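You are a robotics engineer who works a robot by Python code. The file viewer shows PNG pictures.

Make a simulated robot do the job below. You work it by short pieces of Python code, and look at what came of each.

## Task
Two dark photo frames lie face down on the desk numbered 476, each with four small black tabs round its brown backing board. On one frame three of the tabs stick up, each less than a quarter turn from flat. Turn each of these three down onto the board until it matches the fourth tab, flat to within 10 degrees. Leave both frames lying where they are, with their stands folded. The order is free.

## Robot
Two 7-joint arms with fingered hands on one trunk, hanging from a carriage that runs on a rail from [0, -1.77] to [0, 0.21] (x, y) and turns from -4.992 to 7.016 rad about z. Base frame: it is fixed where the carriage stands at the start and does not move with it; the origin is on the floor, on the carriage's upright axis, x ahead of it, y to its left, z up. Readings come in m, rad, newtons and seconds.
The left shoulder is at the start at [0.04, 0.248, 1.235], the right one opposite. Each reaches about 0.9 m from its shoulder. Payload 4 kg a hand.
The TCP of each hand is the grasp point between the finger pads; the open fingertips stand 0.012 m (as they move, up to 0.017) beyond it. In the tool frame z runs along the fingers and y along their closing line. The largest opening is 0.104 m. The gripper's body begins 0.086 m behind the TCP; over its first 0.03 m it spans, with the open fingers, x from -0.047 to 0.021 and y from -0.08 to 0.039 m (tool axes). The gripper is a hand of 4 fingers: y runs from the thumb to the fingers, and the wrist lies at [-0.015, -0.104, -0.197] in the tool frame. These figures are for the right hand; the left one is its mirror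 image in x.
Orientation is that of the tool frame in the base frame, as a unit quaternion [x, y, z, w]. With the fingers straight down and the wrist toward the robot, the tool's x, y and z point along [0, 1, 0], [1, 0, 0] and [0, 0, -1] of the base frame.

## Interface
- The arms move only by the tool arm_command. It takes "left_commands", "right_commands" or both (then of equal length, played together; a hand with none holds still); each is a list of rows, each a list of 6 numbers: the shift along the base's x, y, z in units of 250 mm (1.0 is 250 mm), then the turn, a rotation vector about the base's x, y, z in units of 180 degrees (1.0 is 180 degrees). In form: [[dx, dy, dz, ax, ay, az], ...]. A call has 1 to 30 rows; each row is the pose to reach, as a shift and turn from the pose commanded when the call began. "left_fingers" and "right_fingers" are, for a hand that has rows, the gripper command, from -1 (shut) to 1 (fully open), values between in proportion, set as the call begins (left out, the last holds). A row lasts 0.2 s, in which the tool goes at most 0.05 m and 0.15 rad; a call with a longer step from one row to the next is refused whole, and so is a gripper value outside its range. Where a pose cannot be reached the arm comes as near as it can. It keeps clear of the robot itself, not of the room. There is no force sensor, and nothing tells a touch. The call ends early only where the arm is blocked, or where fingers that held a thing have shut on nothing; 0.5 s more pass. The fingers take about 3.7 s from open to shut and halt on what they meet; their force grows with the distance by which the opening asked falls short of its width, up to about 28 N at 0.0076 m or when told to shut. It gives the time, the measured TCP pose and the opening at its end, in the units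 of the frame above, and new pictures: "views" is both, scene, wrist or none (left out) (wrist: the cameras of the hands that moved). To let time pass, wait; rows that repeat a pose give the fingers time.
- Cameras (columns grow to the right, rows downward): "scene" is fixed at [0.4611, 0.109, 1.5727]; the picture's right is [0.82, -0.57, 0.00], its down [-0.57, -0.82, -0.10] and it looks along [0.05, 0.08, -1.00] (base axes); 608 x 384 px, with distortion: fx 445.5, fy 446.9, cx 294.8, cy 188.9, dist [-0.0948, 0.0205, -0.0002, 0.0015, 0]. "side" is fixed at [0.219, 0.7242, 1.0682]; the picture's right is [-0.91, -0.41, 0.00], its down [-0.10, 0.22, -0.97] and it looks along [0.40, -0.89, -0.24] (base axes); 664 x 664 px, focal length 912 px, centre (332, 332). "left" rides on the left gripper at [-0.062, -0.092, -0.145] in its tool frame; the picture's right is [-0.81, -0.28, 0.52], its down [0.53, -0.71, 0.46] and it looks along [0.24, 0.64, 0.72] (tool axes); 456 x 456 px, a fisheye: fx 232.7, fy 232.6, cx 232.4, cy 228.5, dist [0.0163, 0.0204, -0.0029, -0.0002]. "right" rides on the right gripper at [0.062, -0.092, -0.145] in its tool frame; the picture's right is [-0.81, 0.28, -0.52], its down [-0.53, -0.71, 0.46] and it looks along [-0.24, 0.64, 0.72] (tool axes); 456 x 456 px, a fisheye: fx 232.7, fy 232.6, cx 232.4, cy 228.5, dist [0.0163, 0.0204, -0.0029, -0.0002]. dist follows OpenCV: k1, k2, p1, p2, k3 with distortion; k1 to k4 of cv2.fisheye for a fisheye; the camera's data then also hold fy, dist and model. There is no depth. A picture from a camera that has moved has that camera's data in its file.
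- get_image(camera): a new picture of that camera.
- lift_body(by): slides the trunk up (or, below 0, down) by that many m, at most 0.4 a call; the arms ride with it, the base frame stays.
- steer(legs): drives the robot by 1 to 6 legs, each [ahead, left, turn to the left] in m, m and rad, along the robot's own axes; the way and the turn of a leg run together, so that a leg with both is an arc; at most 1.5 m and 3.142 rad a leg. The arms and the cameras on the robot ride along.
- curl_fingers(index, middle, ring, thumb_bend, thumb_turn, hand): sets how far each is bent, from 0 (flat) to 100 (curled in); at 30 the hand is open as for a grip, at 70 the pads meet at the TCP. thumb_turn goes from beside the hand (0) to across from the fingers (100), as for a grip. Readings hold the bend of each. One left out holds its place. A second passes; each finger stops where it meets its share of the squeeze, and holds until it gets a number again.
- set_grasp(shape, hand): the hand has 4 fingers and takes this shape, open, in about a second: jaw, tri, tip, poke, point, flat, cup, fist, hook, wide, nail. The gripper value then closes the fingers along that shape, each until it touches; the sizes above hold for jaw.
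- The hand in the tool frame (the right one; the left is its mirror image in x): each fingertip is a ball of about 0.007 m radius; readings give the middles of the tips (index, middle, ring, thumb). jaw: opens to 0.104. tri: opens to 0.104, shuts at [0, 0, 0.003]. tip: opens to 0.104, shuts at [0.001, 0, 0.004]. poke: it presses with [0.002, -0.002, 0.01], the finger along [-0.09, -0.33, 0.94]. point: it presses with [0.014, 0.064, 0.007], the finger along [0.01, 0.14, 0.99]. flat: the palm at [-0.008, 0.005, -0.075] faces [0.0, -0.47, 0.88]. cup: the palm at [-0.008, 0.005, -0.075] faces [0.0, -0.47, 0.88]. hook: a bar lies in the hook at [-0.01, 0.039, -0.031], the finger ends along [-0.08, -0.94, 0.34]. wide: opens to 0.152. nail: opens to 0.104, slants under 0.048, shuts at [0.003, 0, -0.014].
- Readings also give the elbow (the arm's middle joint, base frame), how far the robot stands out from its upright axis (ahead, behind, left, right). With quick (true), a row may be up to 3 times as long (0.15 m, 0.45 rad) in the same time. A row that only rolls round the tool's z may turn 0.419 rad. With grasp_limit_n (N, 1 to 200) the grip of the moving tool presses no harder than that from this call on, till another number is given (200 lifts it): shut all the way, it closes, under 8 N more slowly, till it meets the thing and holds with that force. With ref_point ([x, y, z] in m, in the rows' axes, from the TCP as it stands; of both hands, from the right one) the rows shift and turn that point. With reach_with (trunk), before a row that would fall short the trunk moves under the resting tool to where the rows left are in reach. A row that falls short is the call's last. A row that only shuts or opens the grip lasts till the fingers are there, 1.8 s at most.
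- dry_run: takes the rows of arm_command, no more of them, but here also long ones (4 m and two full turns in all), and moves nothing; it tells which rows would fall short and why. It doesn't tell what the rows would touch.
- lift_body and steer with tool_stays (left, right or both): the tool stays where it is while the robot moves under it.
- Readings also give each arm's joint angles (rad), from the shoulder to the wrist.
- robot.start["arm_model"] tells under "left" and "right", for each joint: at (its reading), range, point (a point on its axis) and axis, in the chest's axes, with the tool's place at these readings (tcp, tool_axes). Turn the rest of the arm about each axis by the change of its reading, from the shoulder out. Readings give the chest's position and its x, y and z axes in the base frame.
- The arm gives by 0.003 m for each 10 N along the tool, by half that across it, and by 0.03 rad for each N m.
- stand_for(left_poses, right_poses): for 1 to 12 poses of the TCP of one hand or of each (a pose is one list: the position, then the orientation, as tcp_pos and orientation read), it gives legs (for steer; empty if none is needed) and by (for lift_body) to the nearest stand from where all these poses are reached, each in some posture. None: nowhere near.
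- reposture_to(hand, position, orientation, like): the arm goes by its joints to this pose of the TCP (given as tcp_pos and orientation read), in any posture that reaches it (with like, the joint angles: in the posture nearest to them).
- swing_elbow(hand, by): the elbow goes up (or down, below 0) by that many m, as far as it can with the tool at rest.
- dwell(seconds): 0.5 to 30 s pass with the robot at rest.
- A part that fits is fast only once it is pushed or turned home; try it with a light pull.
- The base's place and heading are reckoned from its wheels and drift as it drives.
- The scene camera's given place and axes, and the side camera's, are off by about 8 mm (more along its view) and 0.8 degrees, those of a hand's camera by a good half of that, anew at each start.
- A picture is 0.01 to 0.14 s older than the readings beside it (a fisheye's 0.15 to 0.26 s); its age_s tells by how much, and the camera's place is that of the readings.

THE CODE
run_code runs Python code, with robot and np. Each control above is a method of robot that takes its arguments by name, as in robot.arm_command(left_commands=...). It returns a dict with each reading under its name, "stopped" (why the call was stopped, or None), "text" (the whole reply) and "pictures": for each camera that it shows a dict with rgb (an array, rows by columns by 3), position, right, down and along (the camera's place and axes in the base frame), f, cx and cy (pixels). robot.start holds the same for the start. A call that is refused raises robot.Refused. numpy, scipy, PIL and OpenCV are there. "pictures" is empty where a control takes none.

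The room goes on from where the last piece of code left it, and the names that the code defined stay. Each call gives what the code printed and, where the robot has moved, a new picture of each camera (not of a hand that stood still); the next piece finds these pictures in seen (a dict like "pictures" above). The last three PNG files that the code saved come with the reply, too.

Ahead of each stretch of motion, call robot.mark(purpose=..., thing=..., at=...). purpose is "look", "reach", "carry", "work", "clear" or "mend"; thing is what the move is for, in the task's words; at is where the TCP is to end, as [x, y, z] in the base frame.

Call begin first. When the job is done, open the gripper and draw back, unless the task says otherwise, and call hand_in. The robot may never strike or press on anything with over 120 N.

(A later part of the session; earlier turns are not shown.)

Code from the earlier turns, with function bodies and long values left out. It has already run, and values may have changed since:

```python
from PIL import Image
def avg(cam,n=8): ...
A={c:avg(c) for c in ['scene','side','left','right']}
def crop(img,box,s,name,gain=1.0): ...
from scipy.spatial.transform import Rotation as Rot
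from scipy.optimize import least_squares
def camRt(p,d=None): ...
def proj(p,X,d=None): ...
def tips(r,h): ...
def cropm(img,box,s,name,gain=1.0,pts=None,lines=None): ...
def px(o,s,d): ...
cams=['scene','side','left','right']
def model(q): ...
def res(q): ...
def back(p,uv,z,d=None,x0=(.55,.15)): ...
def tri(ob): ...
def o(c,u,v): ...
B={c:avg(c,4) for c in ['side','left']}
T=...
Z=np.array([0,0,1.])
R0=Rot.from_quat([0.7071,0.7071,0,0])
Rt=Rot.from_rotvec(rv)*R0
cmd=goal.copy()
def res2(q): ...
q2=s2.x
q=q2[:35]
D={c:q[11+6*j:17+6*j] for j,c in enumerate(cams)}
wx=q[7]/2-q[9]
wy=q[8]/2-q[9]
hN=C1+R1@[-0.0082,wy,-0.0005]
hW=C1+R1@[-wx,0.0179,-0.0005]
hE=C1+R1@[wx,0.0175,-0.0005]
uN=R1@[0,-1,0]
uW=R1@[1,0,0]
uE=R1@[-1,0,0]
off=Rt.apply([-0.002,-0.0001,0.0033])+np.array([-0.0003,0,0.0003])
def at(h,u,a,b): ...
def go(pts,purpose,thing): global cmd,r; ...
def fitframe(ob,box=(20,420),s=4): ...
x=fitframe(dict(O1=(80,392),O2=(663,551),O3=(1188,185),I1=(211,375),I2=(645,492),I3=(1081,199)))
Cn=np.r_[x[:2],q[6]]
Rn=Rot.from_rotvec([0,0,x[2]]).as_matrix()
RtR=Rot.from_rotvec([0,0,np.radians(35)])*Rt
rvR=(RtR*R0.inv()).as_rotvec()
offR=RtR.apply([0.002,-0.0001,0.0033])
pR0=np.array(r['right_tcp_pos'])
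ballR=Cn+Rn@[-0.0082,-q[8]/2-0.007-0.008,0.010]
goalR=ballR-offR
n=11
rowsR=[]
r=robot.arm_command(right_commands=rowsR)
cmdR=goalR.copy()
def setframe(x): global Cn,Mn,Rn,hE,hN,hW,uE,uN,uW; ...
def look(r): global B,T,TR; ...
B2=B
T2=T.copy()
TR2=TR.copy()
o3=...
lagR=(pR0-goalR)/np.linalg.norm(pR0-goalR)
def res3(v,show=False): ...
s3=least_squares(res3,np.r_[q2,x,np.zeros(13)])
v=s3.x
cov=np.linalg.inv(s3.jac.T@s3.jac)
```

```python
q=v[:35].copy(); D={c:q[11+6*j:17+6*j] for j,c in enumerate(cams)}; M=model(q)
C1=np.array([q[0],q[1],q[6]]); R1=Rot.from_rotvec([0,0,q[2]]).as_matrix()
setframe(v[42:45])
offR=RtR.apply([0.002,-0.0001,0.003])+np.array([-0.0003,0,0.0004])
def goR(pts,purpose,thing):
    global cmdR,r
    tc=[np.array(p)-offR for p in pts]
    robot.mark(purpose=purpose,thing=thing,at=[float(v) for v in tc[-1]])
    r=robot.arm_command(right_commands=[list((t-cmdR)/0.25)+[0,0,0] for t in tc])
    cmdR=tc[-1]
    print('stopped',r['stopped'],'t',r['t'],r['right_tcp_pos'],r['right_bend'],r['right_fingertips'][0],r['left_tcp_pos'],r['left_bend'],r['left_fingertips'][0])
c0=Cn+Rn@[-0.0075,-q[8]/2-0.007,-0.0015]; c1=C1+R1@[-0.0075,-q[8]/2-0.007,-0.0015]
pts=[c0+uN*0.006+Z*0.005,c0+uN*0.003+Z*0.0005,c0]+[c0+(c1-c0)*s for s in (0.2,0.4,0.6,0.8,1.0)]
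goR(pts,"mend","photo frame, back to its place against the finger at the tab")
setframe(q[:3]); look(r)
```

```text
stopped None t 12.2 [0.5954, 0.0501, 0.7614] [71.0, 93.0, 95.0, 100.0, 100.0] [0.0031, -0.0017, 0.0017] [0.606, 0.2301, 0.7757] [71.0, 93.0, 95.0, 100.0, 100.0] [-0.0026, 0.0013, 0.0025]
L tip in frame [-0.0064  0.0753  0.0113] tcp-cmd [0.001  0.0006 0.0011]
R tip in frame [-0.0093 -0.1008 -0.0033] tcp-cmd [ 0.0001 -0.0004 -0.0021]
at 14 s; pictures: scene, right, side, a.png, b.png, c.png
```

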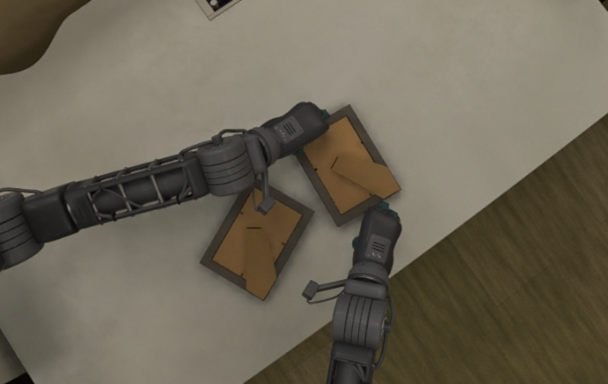

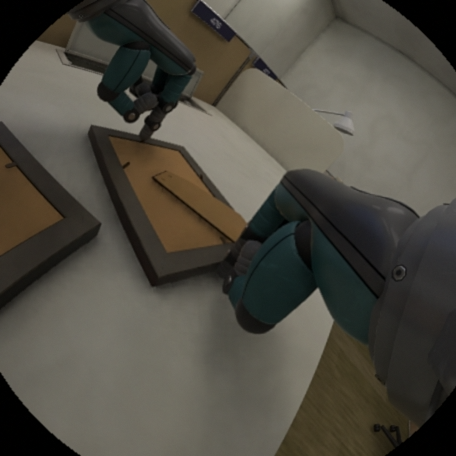

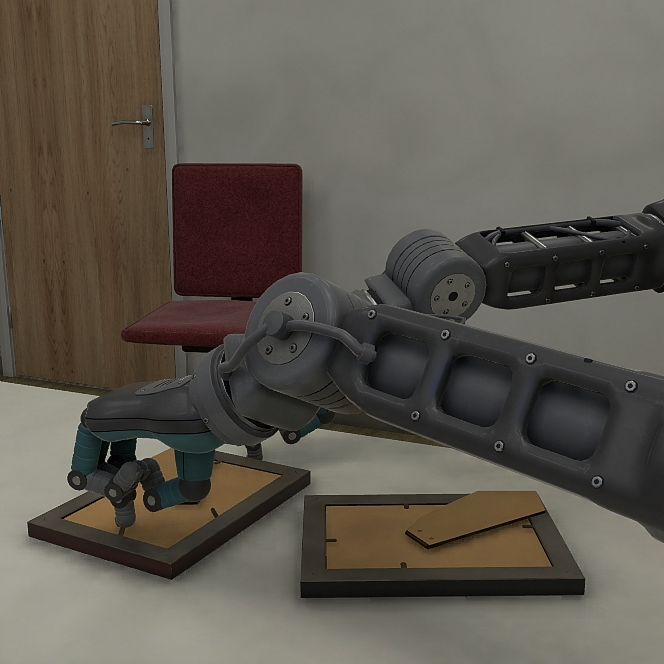

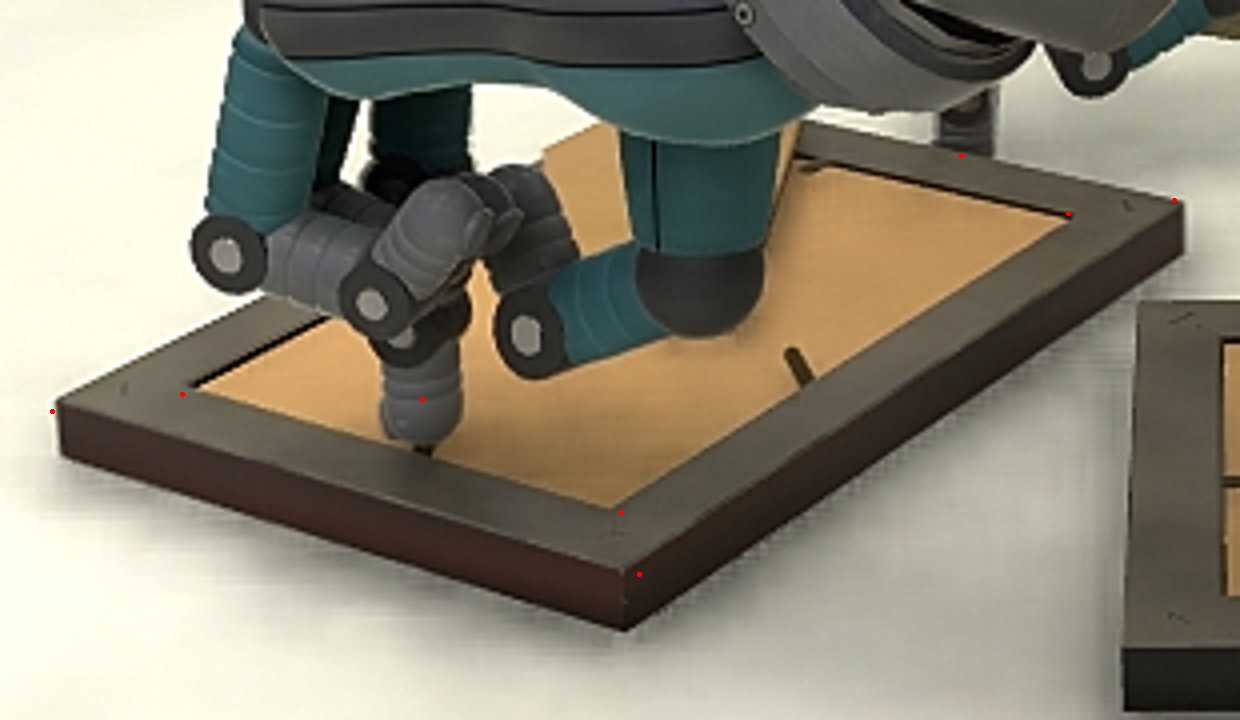

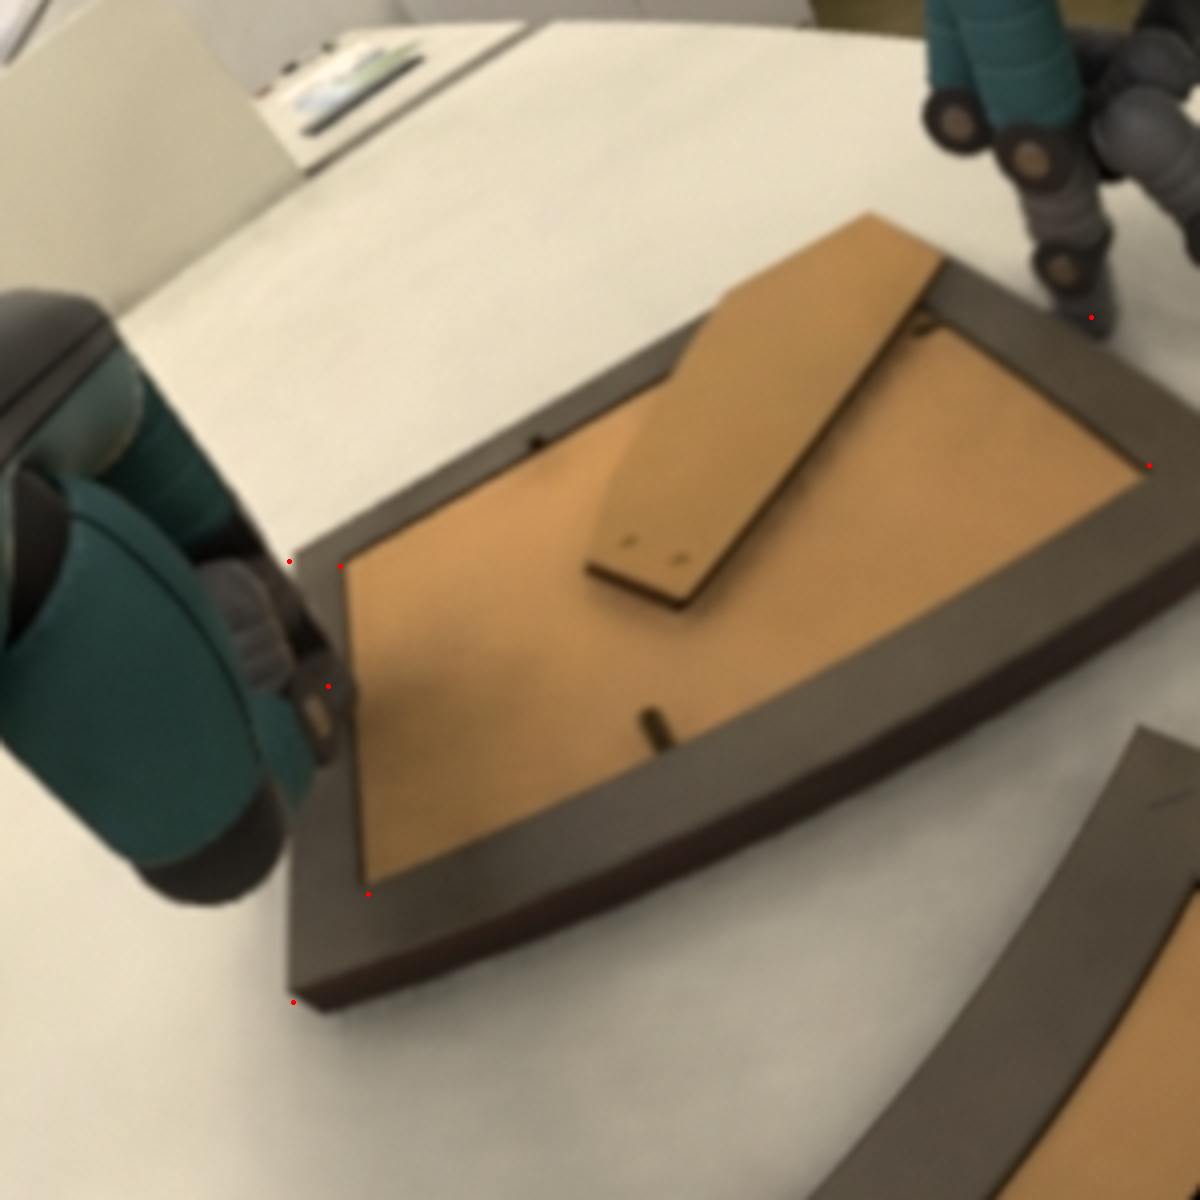

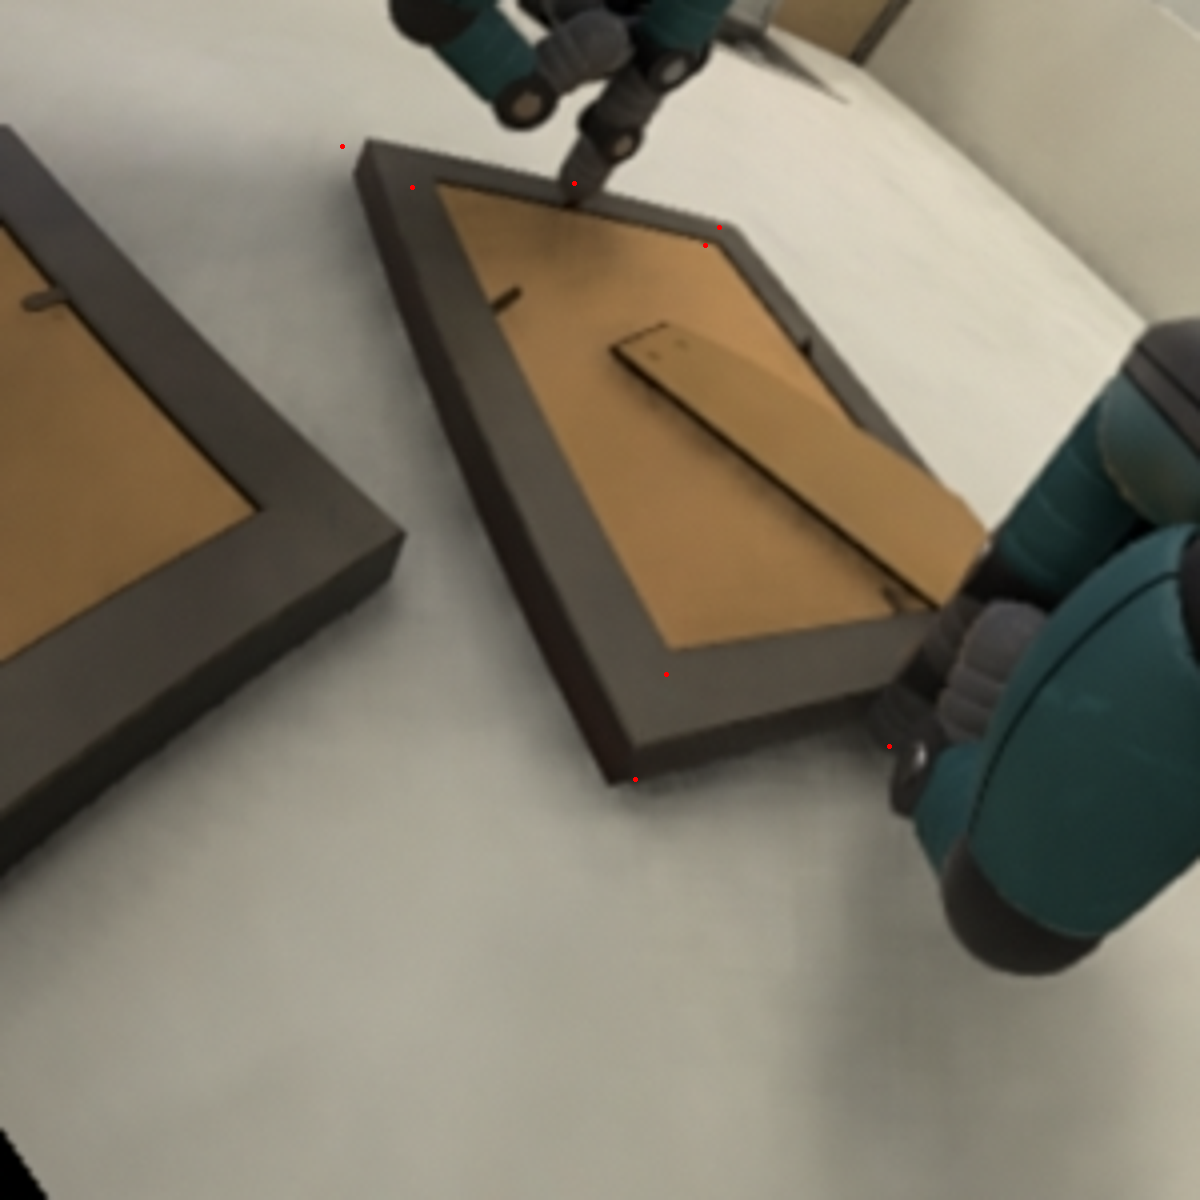

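```python
x=fitframe(dict(O1=(57,401),O2=(625,570),O3=(1185,203),I1=(187,385),I2=(615,510),I3=(1076,216)))
setframe(x)
def triB(ob):
    s=least_squares(lambda X:np.concatenate([proj(B[c],X,D[c])[0]-np.array(uv) for c,uv in ob.items()]),C1); return s.x,s.fun
X,f=triB(dict(side=(20+423/4,420+406/4),left=(156+328/4,90+693/4)))
print('ball seen',X,(X-Cn)@Rn,f,'reading',(T[0]-Cn)@Rn,'cmd',(cmd+off-Cn)@Rn)
print('tab base',(back(B['side'],(20+423/4,420+455/4),q[6],D['side'])-Cn)@Rn)
cropm(B['side']['rgb'],(95,490,155,550),14,'a.png',1.6,proj(A['side'],np.array([T[0],hN]),D['side']))
```

```text
pose [ 0.6091  0.1502 -0.0987] moved [-0.0001 -0.0017 -0.0279] res [ 0.1 -0.1  0.4  0.2 -0.1 -0.  -0.2  0.2 -0.5 -0.2  0.4 -0.3]
ball seen [0.6073 0.2283 0.773 ] [-0.0095  0.0776  0.0105] [ 0.0043  0.0066 -0.0046 -0.0078] reading [-0.0086  0.0769  0.0113] cmd [-0.011   0.0766  0.0092]
tab base [-0.0078  0.0767  0.    ]
at 14 s; pictures: a.png
```

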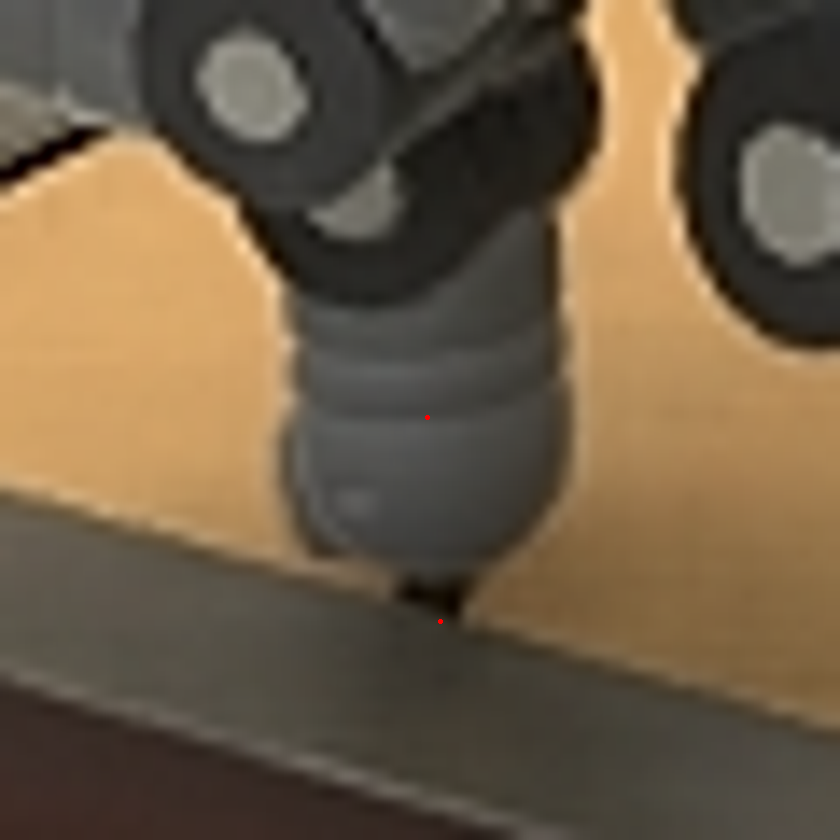

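```python
lat=Rn@[1,0,0]
go([at(hN,uN,a,b)+lat*l/1000 for a,b,l in [(1.8,9.0,-1.8),(3.4,8.0,-1.0),(4.7,7.0,-0.5),(5.5,5.8,-0.3),(5.7,4.6,-0.3)]],"work","raised tab on the frame's short side")
look(r)
cropm(B['side']['rgb'],(95,490,155,550),14,'c.png',1.6,proj(A['side'],np.array([T[0],hN]),D['side']))
```

```text
stopped None t 15.1 [0.6083, 0.2228, 0.7709] [0.696, 0.696, 0.123, 0.125] [71.0, 93.0, 95.0, 100.0, 100.0] [-0.0019, -0.0003, 0.0033]
L tip in frame [-0.0069  0.0704  0.0052] tcp-cmd [ 0.0014 -0.0006  0.0014]
R tip in frame [-0.0045 -0.0991 -0.0027] tcp-cmd [ 0.0002  0.0002 -0.0013]
at 15 s; pictures: scene, left, side, a.png, b.png, c.png
```

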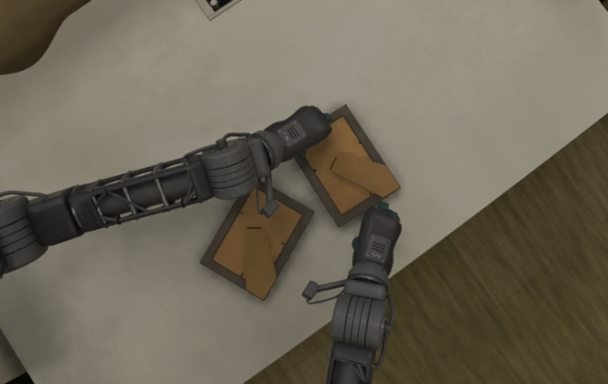

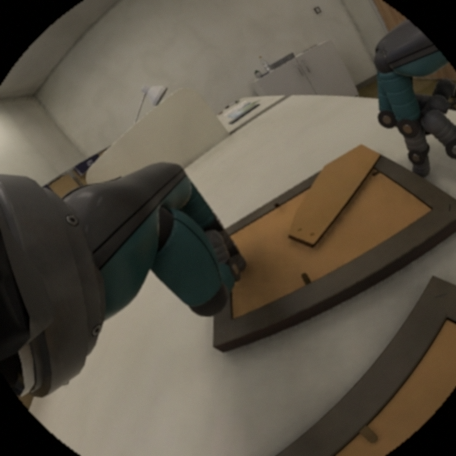

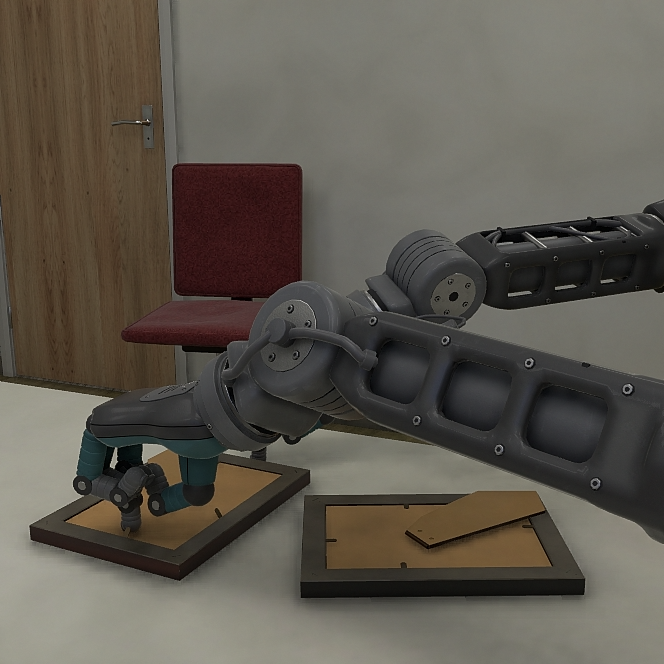

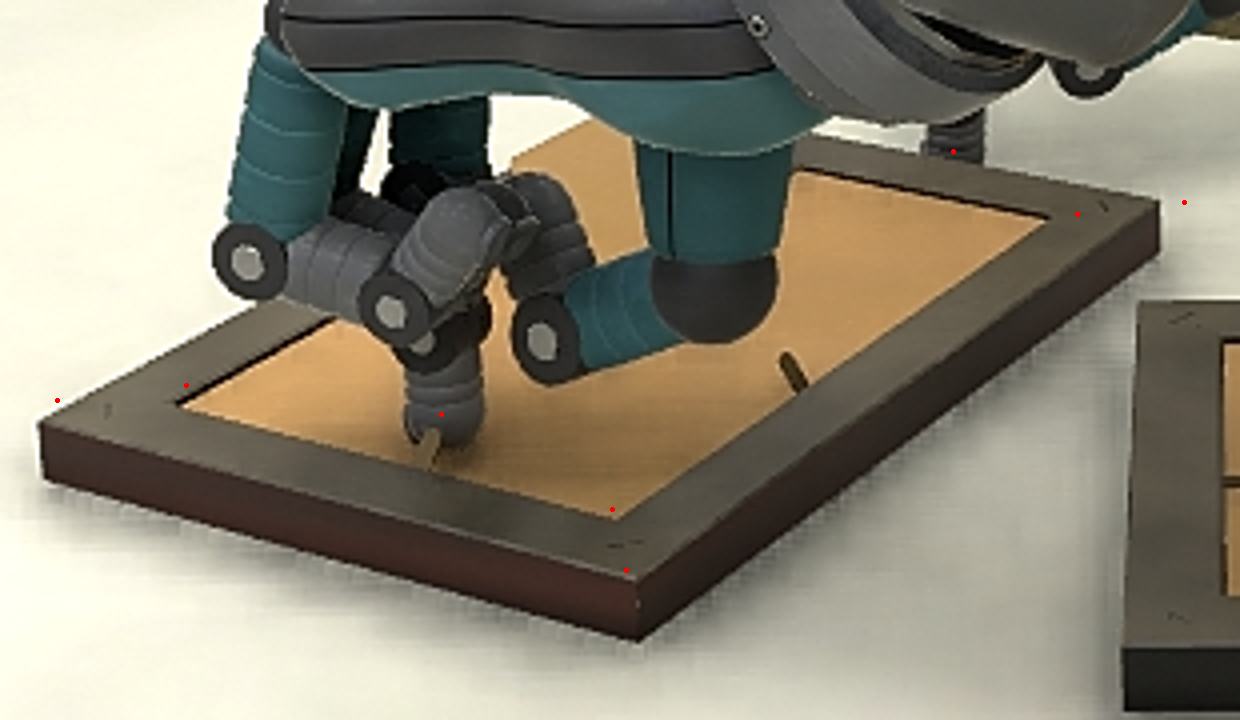

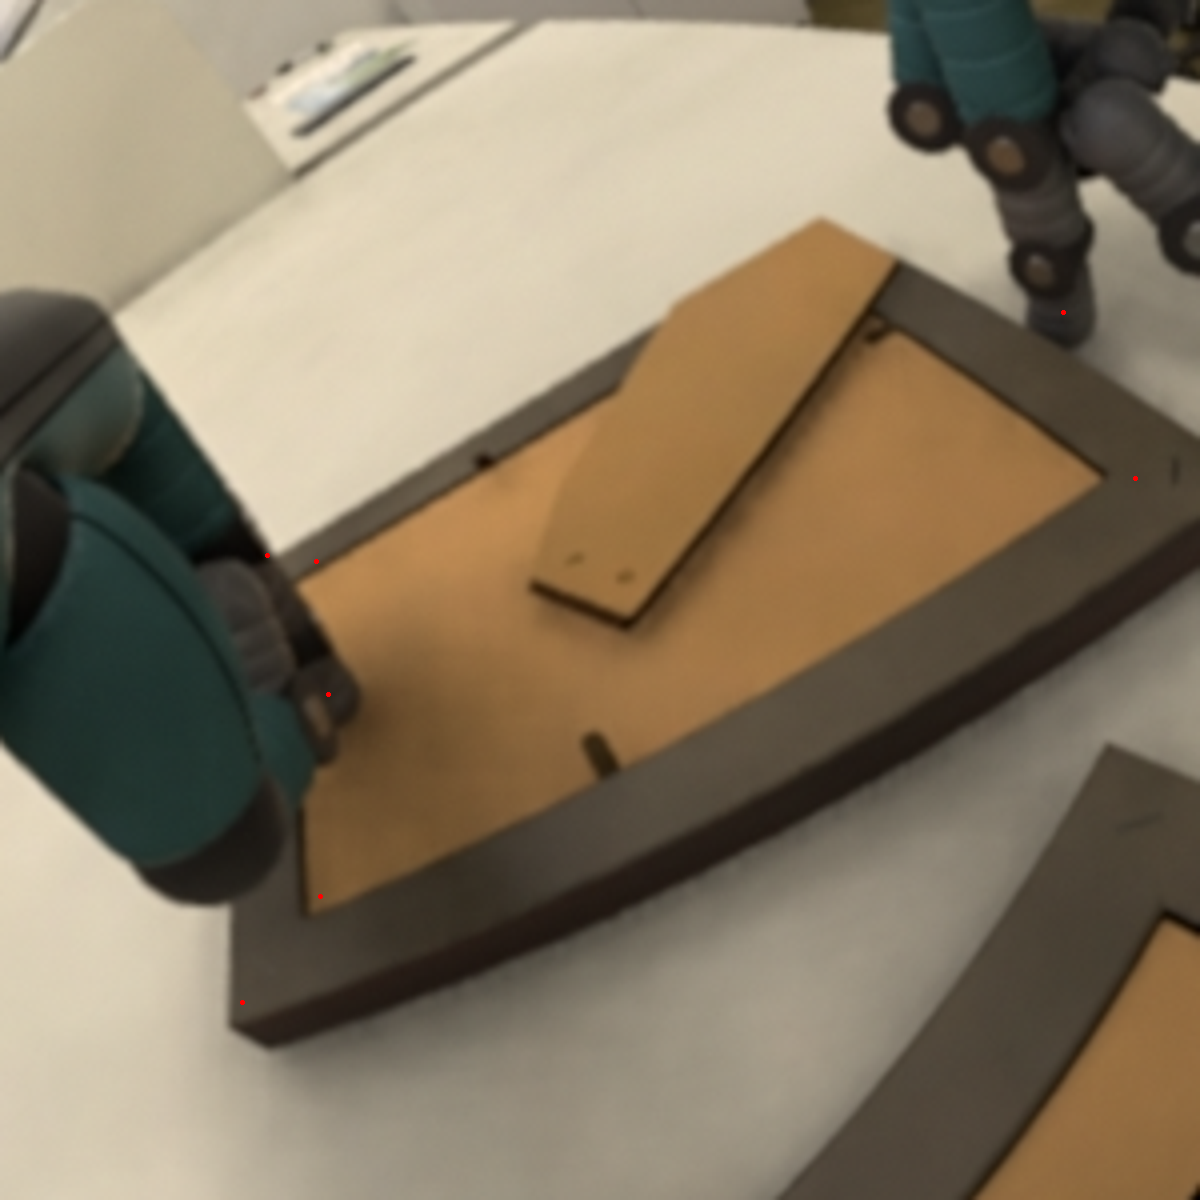

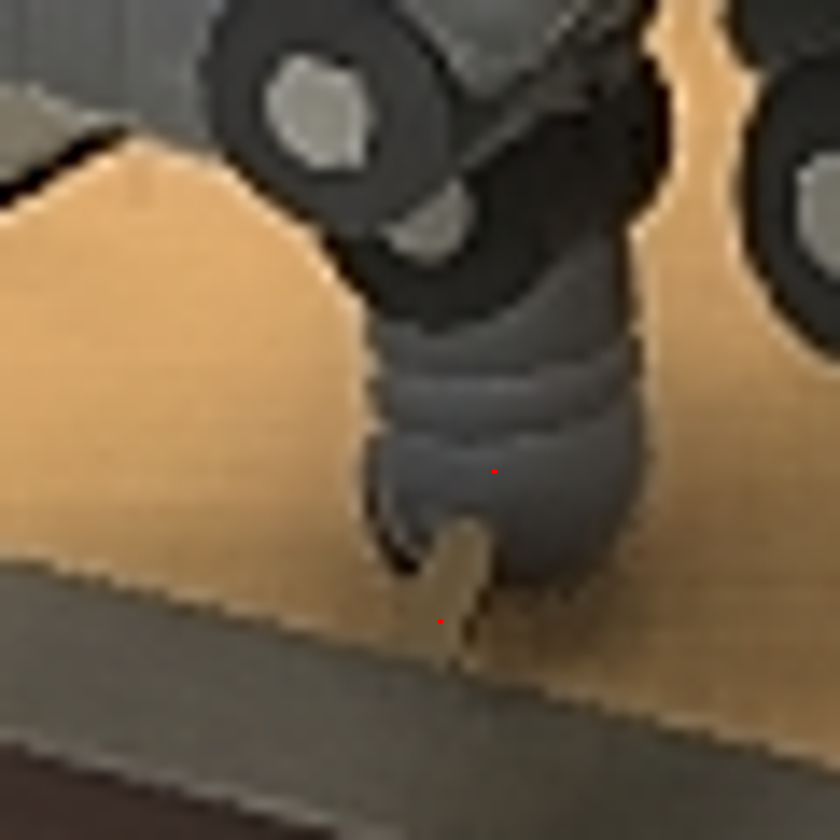

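```python
x=fitframe(dict(O1=(38,422),O2=(637,580),O3=(1160,202),I1=(172,404),I2=(619,520),I3=(1054,216)))
setframe(x)
X,f=triB(dict(side=(95+507/14,490+460/14),left=(156+330/4,90+693/4)))
print('ball seen',X,(X-Cn)@Rn,f,'reading',(T[0]-Cn)@Rn,'cmd',(cmd+off-Cn)@Rn)
print('tab base',(back(B['side'],(95+428/14,490+655/14),q[6],D['side'])-Cn)@Rn)
def tabline(h,u,th,L=0.0083,w=0.0016):
    d=u*np.cos(np.radians(th))+Z*np.sin(np.radians(th)); l=np.cross(Z,u)
    return np.array([h+l*w,h+l*w+d*(L-w),h+l*w*.7+d*(L-.3*w),h+d*L,h-l*w*.7+d*(L-.3*w),h-l*w+d*(L-w),h-l*w])
for th in range(0,91,10): print(th,(proj(B['side'],tabline(hN,uN,th)[3],D['side'])[0]-[95,490])*14)
B={c:avg(c,6) for c in ['side','left','scene','right']}
cropm(B['side']['rgb'],(95,490,155,550),14,'a.png',1.6)
cropm(B['right']['rgb'],(110,100,190,170),12,'b.png',2.2)
print(r['text'])
```

```text
pose [ 0.61    0.1551 -0.0517] moved [0.0008 0.0032 0.0191] res [ 0.3  0.   0.3  0.1  0.1 -0.1 -0.6  0.1 -0.3 -0.2  0.2 -0.2]
ball seen [0.6087 0.2204 0.7682] [-0.0046  0.0651  0.0056] [ 0.0169  0.0255 -0.0173 -0.0296] reading [-0.0042  0.0656  0.0052] cmd [-0.0058  0.0661  0.0041]
tab base [-0.0078  0.0759  0.    ]
0 [530.2265 604.9819]
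10 [527.0696 580.5607]
20 [520.8863 558.7928]
30 [511.8507 540.3294]
40 [500.22   525.7308]
50 [486.3295 515.4494]
60 [470.5838 509.8152]
70 [453.447  509.0234]
80 [435.4306 513.126 ]
90 [417.0784 522.0265]
t: 15.1
left_tcp_pos: [0.6083, 0.2228, 0.7709]
left_orientation: [0.696, 0.696, 0.123, 0.125]
left_width: 0.0
left_shape: poke
left_bend: [71.0, 93.0, 95.0, 100.0, 100.0]
left_fingertips: [[-0.0019, -0.0003, 0.0033], [0.0089, -0.0043, -0.0471], [0.0248, -0.0073, -0.0549], [-0.0063, -0.0029, -0.0413]]
left_joint angles: [0.129, 0.363, -0.368, 1.625, -0.089, -0.705, 0.578]
left_elbow: [0.1071, 0.351, 0.9308]
right_tcp_pos: [0.5955, 0.0507, 0.7622]
right_orientation: [0.456, 0.873, 0.152, 0.08]
right_width: 0.0
right_shape: poke
right_bend: [71.0, 93.0, 95.0, 100.0, 100.0]
right_fingertips: [[0.0014, -0.0006, 0.0023], [-0.0093, -0.0034, -0.0469], [-0.0251, -0.0067, -0.0557], [0.0059, -0.0034, -0.0408]]
right_joint angles: [0.49, 0.204, -0.902, 1.339, 0.225, -0.553, 0.332]
right_elbow: [0.2074, -0.2902, 0.9584]
left joints allow a turn about the tool's z of: [0.873, -0.873]
trunk travel left (down, up): [-0.357, 0.406]
robot x, y, heading: [0.0032, 0.003, 0.002]
stands out: [0.64, 0.094, 0.427, 0.371]
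chest position: [-0.0006, -0.001, 1.2344]
chest axes: [[1.0, 0.0, 0.0001], [0.0, 1.0, 0.0], [-0.0001, 0.0, 1.0]]
at 15 s; pictures: a.png, b.png
```

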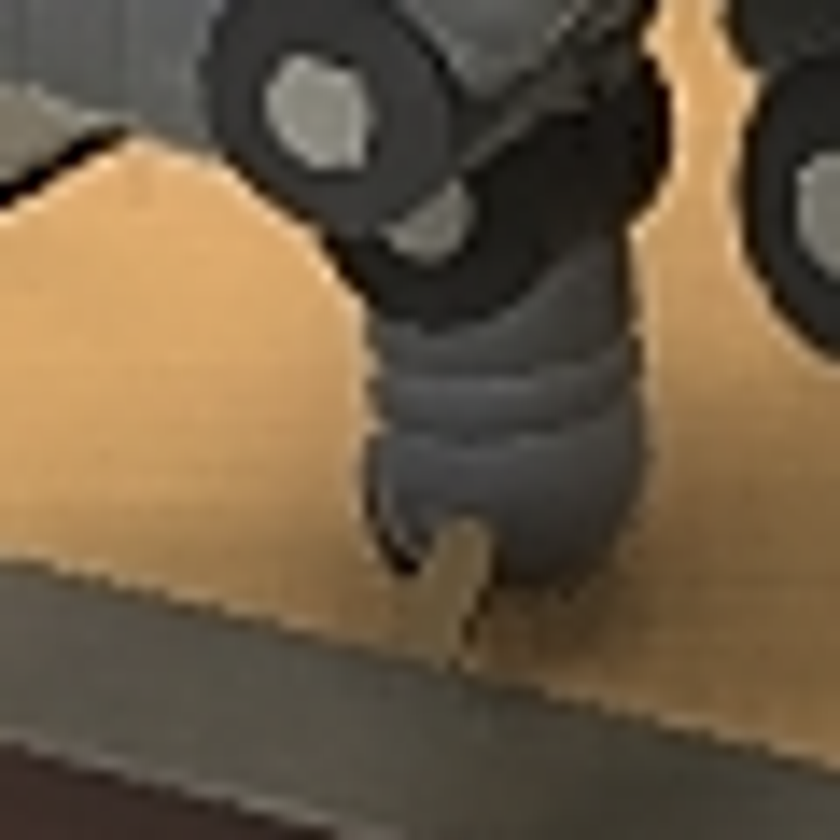

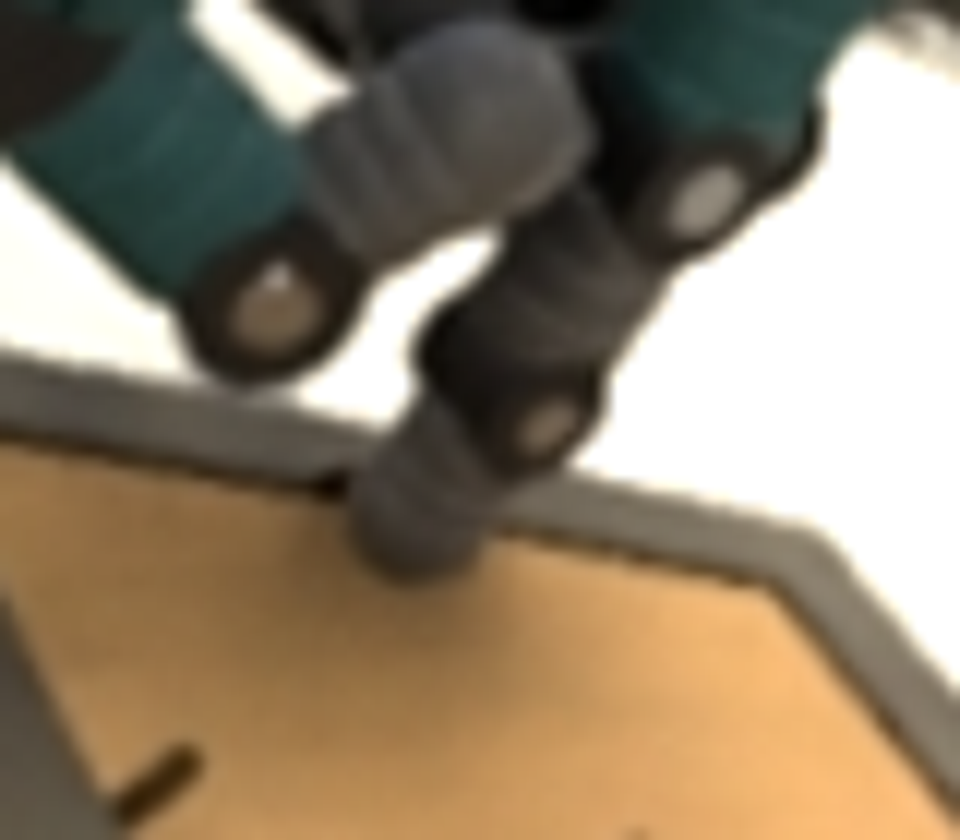

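```python
import os
print(sorted(os.listdir('.'))[-60:])
```

```text
['.link', '.mark', '.new', '.shown', 'a.png', 'b.png', 'c.png', 'now.json', 'pics', 'printed.txt']
at 15 s; pictures: none, as the robot has not moved
```

```python
fs=sorted(os.listdir('pics')); print(len(fs),fs[-130:])
```

```text
394 ['115_side.json', '115_side.png', '117_side.json', '117_side.png', '118_side.json', '118_side.png', '119_side.json', '119_side.png', '120_side.json', '120_side.png', '121_left.json', '121_left.png', '122_left.json', '122_left.png', '123_left.json', '123_left.png', '124_left.json', '124_left.png', '125_scene.json', '125_scene.png', '126_scene.json', '126_scene.png', '127_scene.json', '127_scene.png', '128_scene.json', '128_scene.png', '129_right.json', '129_right.png', '130_right.json', '130_right.png', '131_right.json', '131_right.png', '132_right.json', '132_right.png', '133_left.json', '133_left.png', '133_right.json', '133_right.png', '133_scene.json', '133_scene.png', '133_side.json', '133_side.png', '135_side.json', '135_side.png', '136_side.json', '136_side.png', '137_side.json', '137_side.png', '138_side.json', '138_side.png', '139_left.json', '139_left.png', '140_left.json', '140_left.png', '141_left.json', '141_left.png', '142_left.json', '142_left.png', '143_scene.json', '143_scene.png', '144_scene.json', '144_scene.png', '145_scene.json', '145_scene.png', '146_scene.json', '146_scene.png', '147_right.json', '147_right.png', '148_right.json', '148_right.png', '149_right.json', '149_right.png', '150_right.json', '150_right.png', '151_left.json', '151_left.png', '151_right.json', '151_right.png', '151_scene.json', '151_scene.png', '151_side.json', '151_side.png', '152_side.json', '152_side.png', '153_side.json', '153_side.png', '154_side.json', '154_side.png',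 '155_side.json', '155_side.png', '156_side.json', '156_side.png', '157_side.json', '157_side.png', '158_left.json', '158_left.png', '159_left.json', '159_left.png', '160_left.json', '160_left.png', '161_left.json', '161_left.png', '162_left.json', '162_left.png', '163_left.json', '163_left.png', '164_scene.json', '164_scene.png', '165_scene.json', '165_scene.png', '166_scene.json', '166_scene.png', '167_scene.json', '167_scene.png', '168_scene.json', '168_scene.png', '169_scene.json', '169_scene.png', '170_right.json', '170_right.png', '171_right.json', '171_right.png', '172_right.json', '172_right.png', '173_right.json', '173_right.png', '174_right.json', '174_right.png', '175_right.json', '175_right.png']
at 15 s; pictures: none, as the robot has not moved
```

```python
def ld(n): return np.array(Image.open('pics/'+n+'.png').convert('RGB'))
def strip(names,box,s,out,gain=1.6,cols=3):
    ims=[cropm(ld(n) if isinstance(n,str) else n,box,s,None,gain) for n in names]; w,h=ims[0].size
    im=Image.new('RGB',(w*cols,h*((len(ims)+cols-1)//cols)))
    for i,a in enumerate(ims): im.paste(a,(w*(i%cols),h*(i//cols)))
    im.save(out)
strip(['115_side','117_side','118_side','120_side','133_side','151_side'],(90,475,190,575),5,'a.png')
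strip(['121_left','122_left','124_left','133_left','139_left','151_left'],(200,225,300,355),5,'b.png',2.2)
strip(['129_right','130_right','132_right','133_right','147_right','151_right'],(85,95,195,175),5,'c.png',2.2)
```

```text
at 15 s; pictures: a.png, b.png, c.png
```

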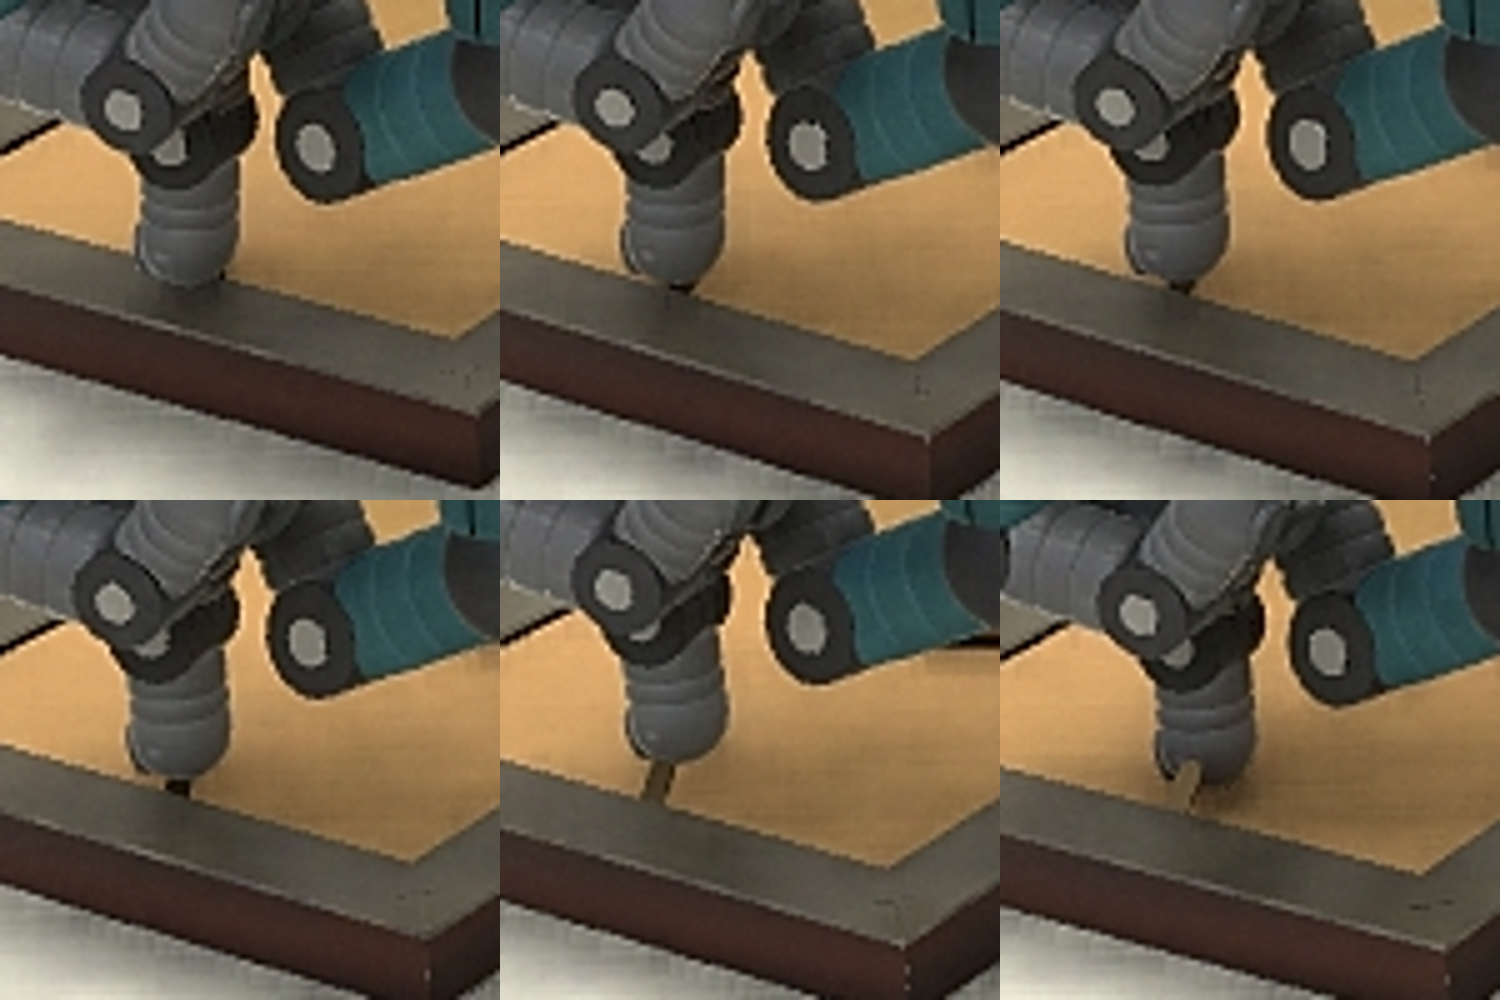

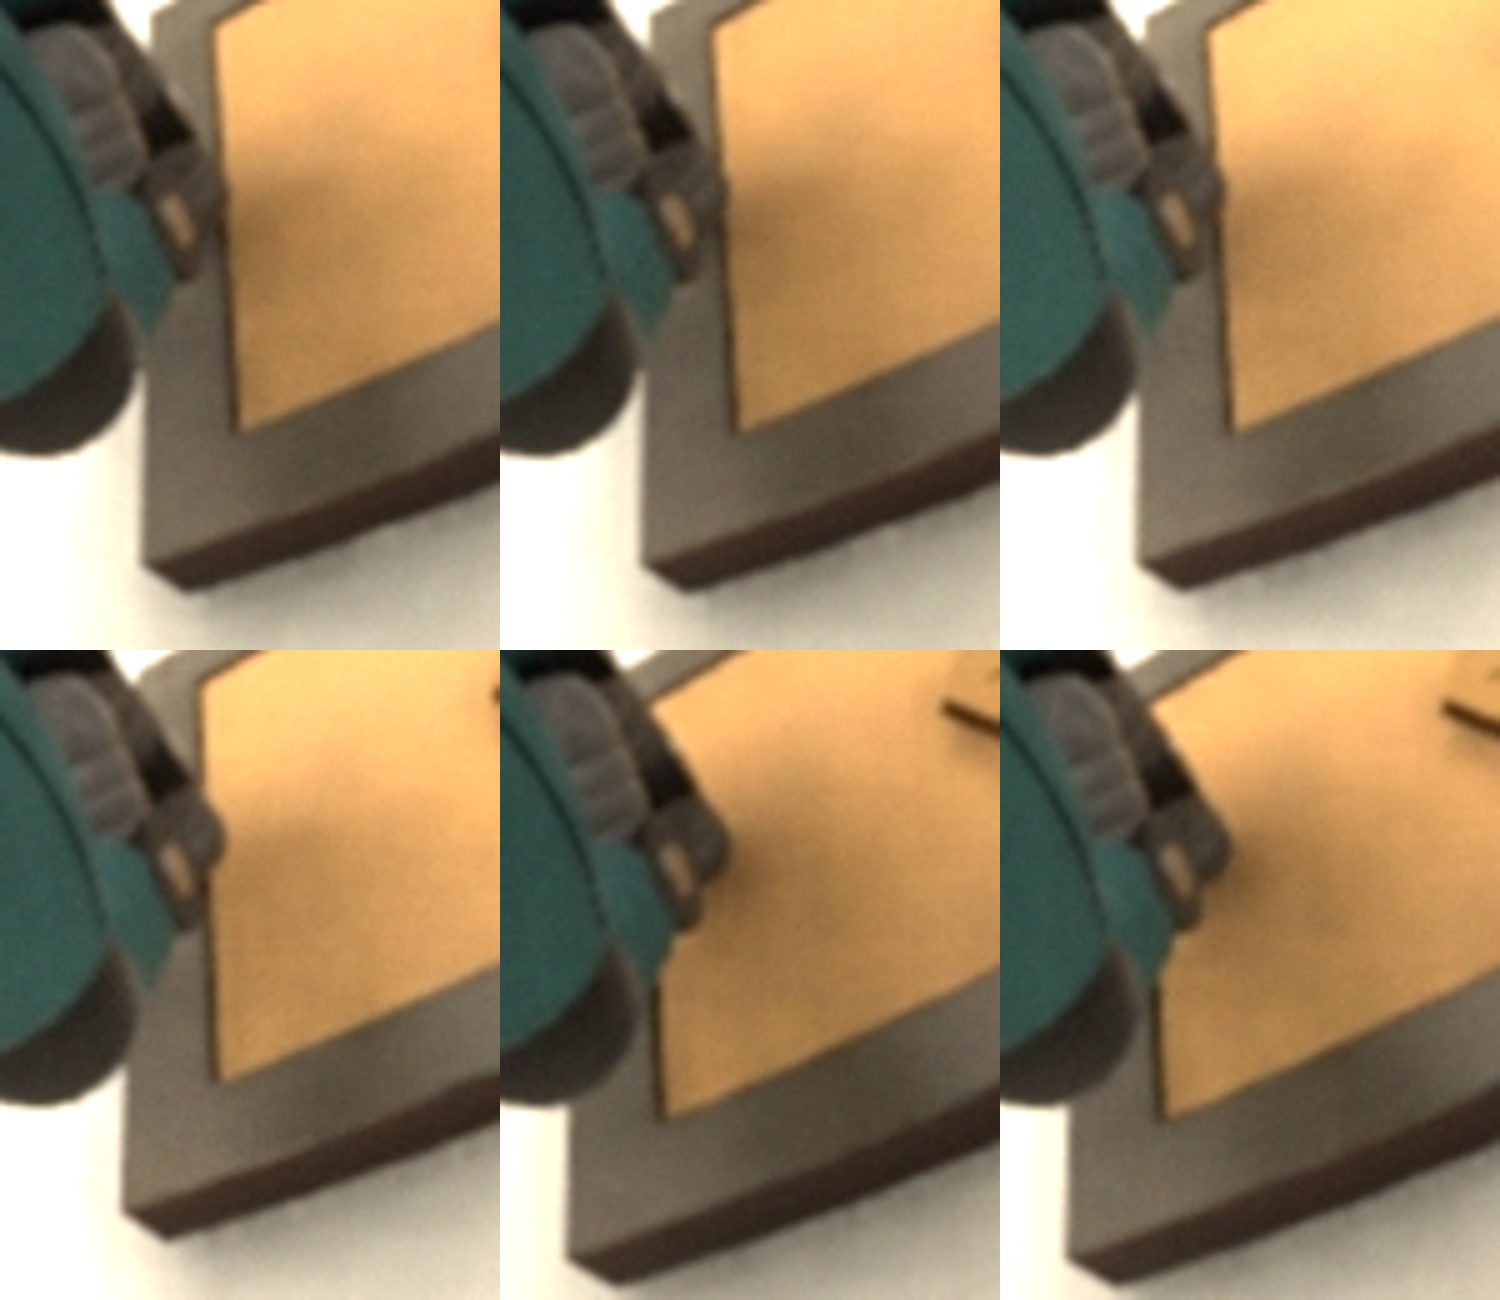

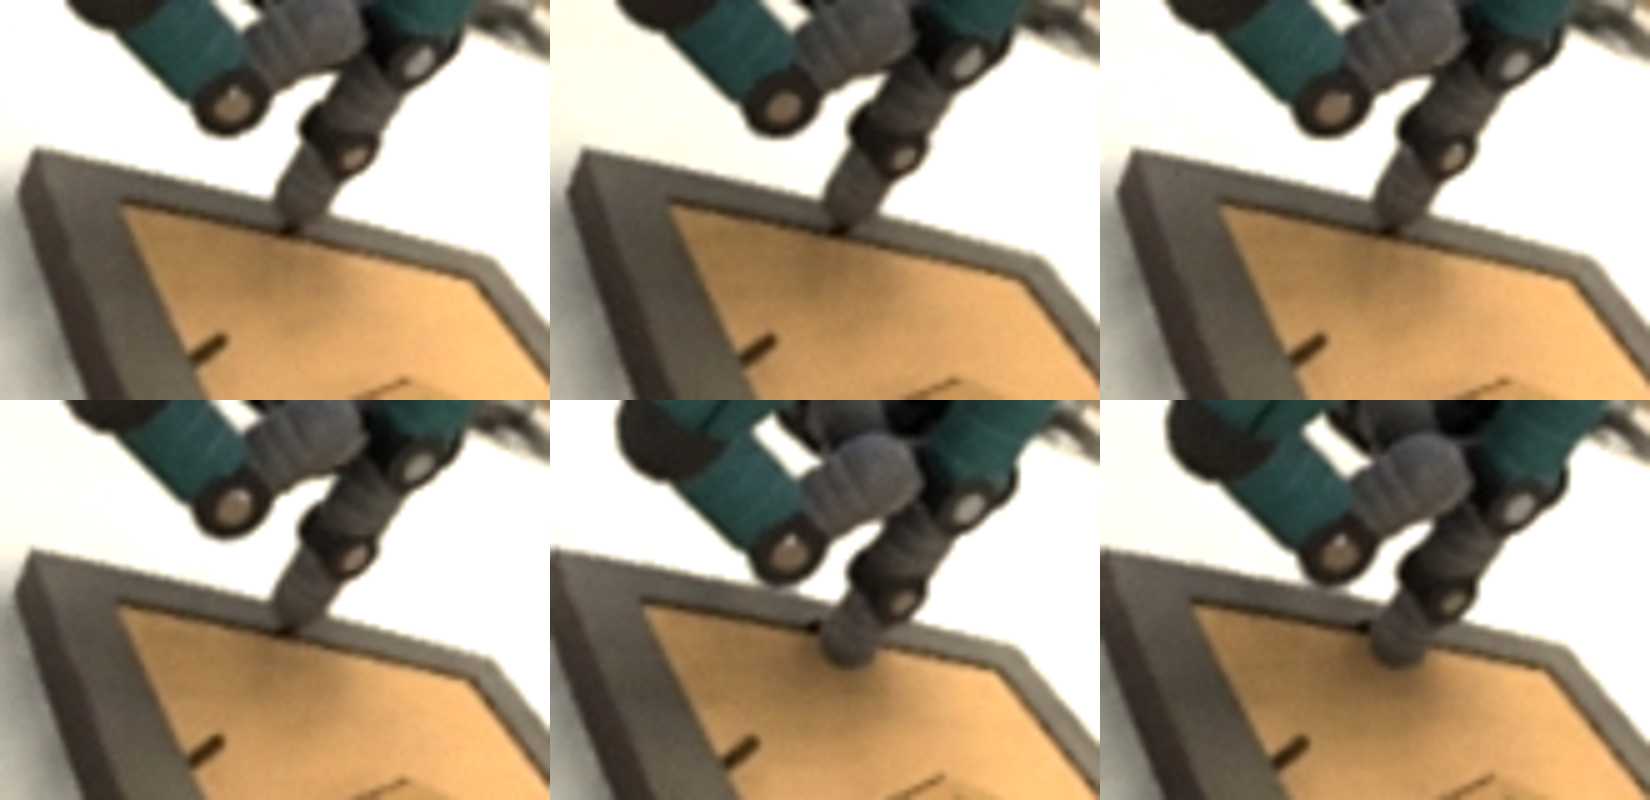

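```python
lat=Rn@[1,0,0]
go([at(hN,uN,a,b)+lat*l/1000 for a,b,l in [(13,10,2.4),(11,17,2),(3,19.5,1),(-5,16,0.3),(-7,10.5,0.3)]],"mend","raised tab on the frame's short side")
look(r)
strip([B['side']['rgb']],(95,490,155,550),14,'b.png',cols=1)
cropm(ld('133_side'),(20,420,330,600),4,'c.png',1.6)
```

```text
stopped None t 16.6 [0.6069, 0.2414, 0.7754] [0.697, 0.696, 0.123, 0.123] [71.0, 93.0, 95.0, 100.0, 100.0] [-0.0038, -0.0004, 0.0027]
L tip in frame [-0.0068  0.0822  0.0102] tcp-cmd [0.0012 0.0005 0.    ]
R tip in frame [-0.0099 -0.1039 -0.0028] tcp-cmd [-0.      0.0001 -0.0014]
at 17 s; pictures: scene, left, side, a.png, b.png, c.png
```

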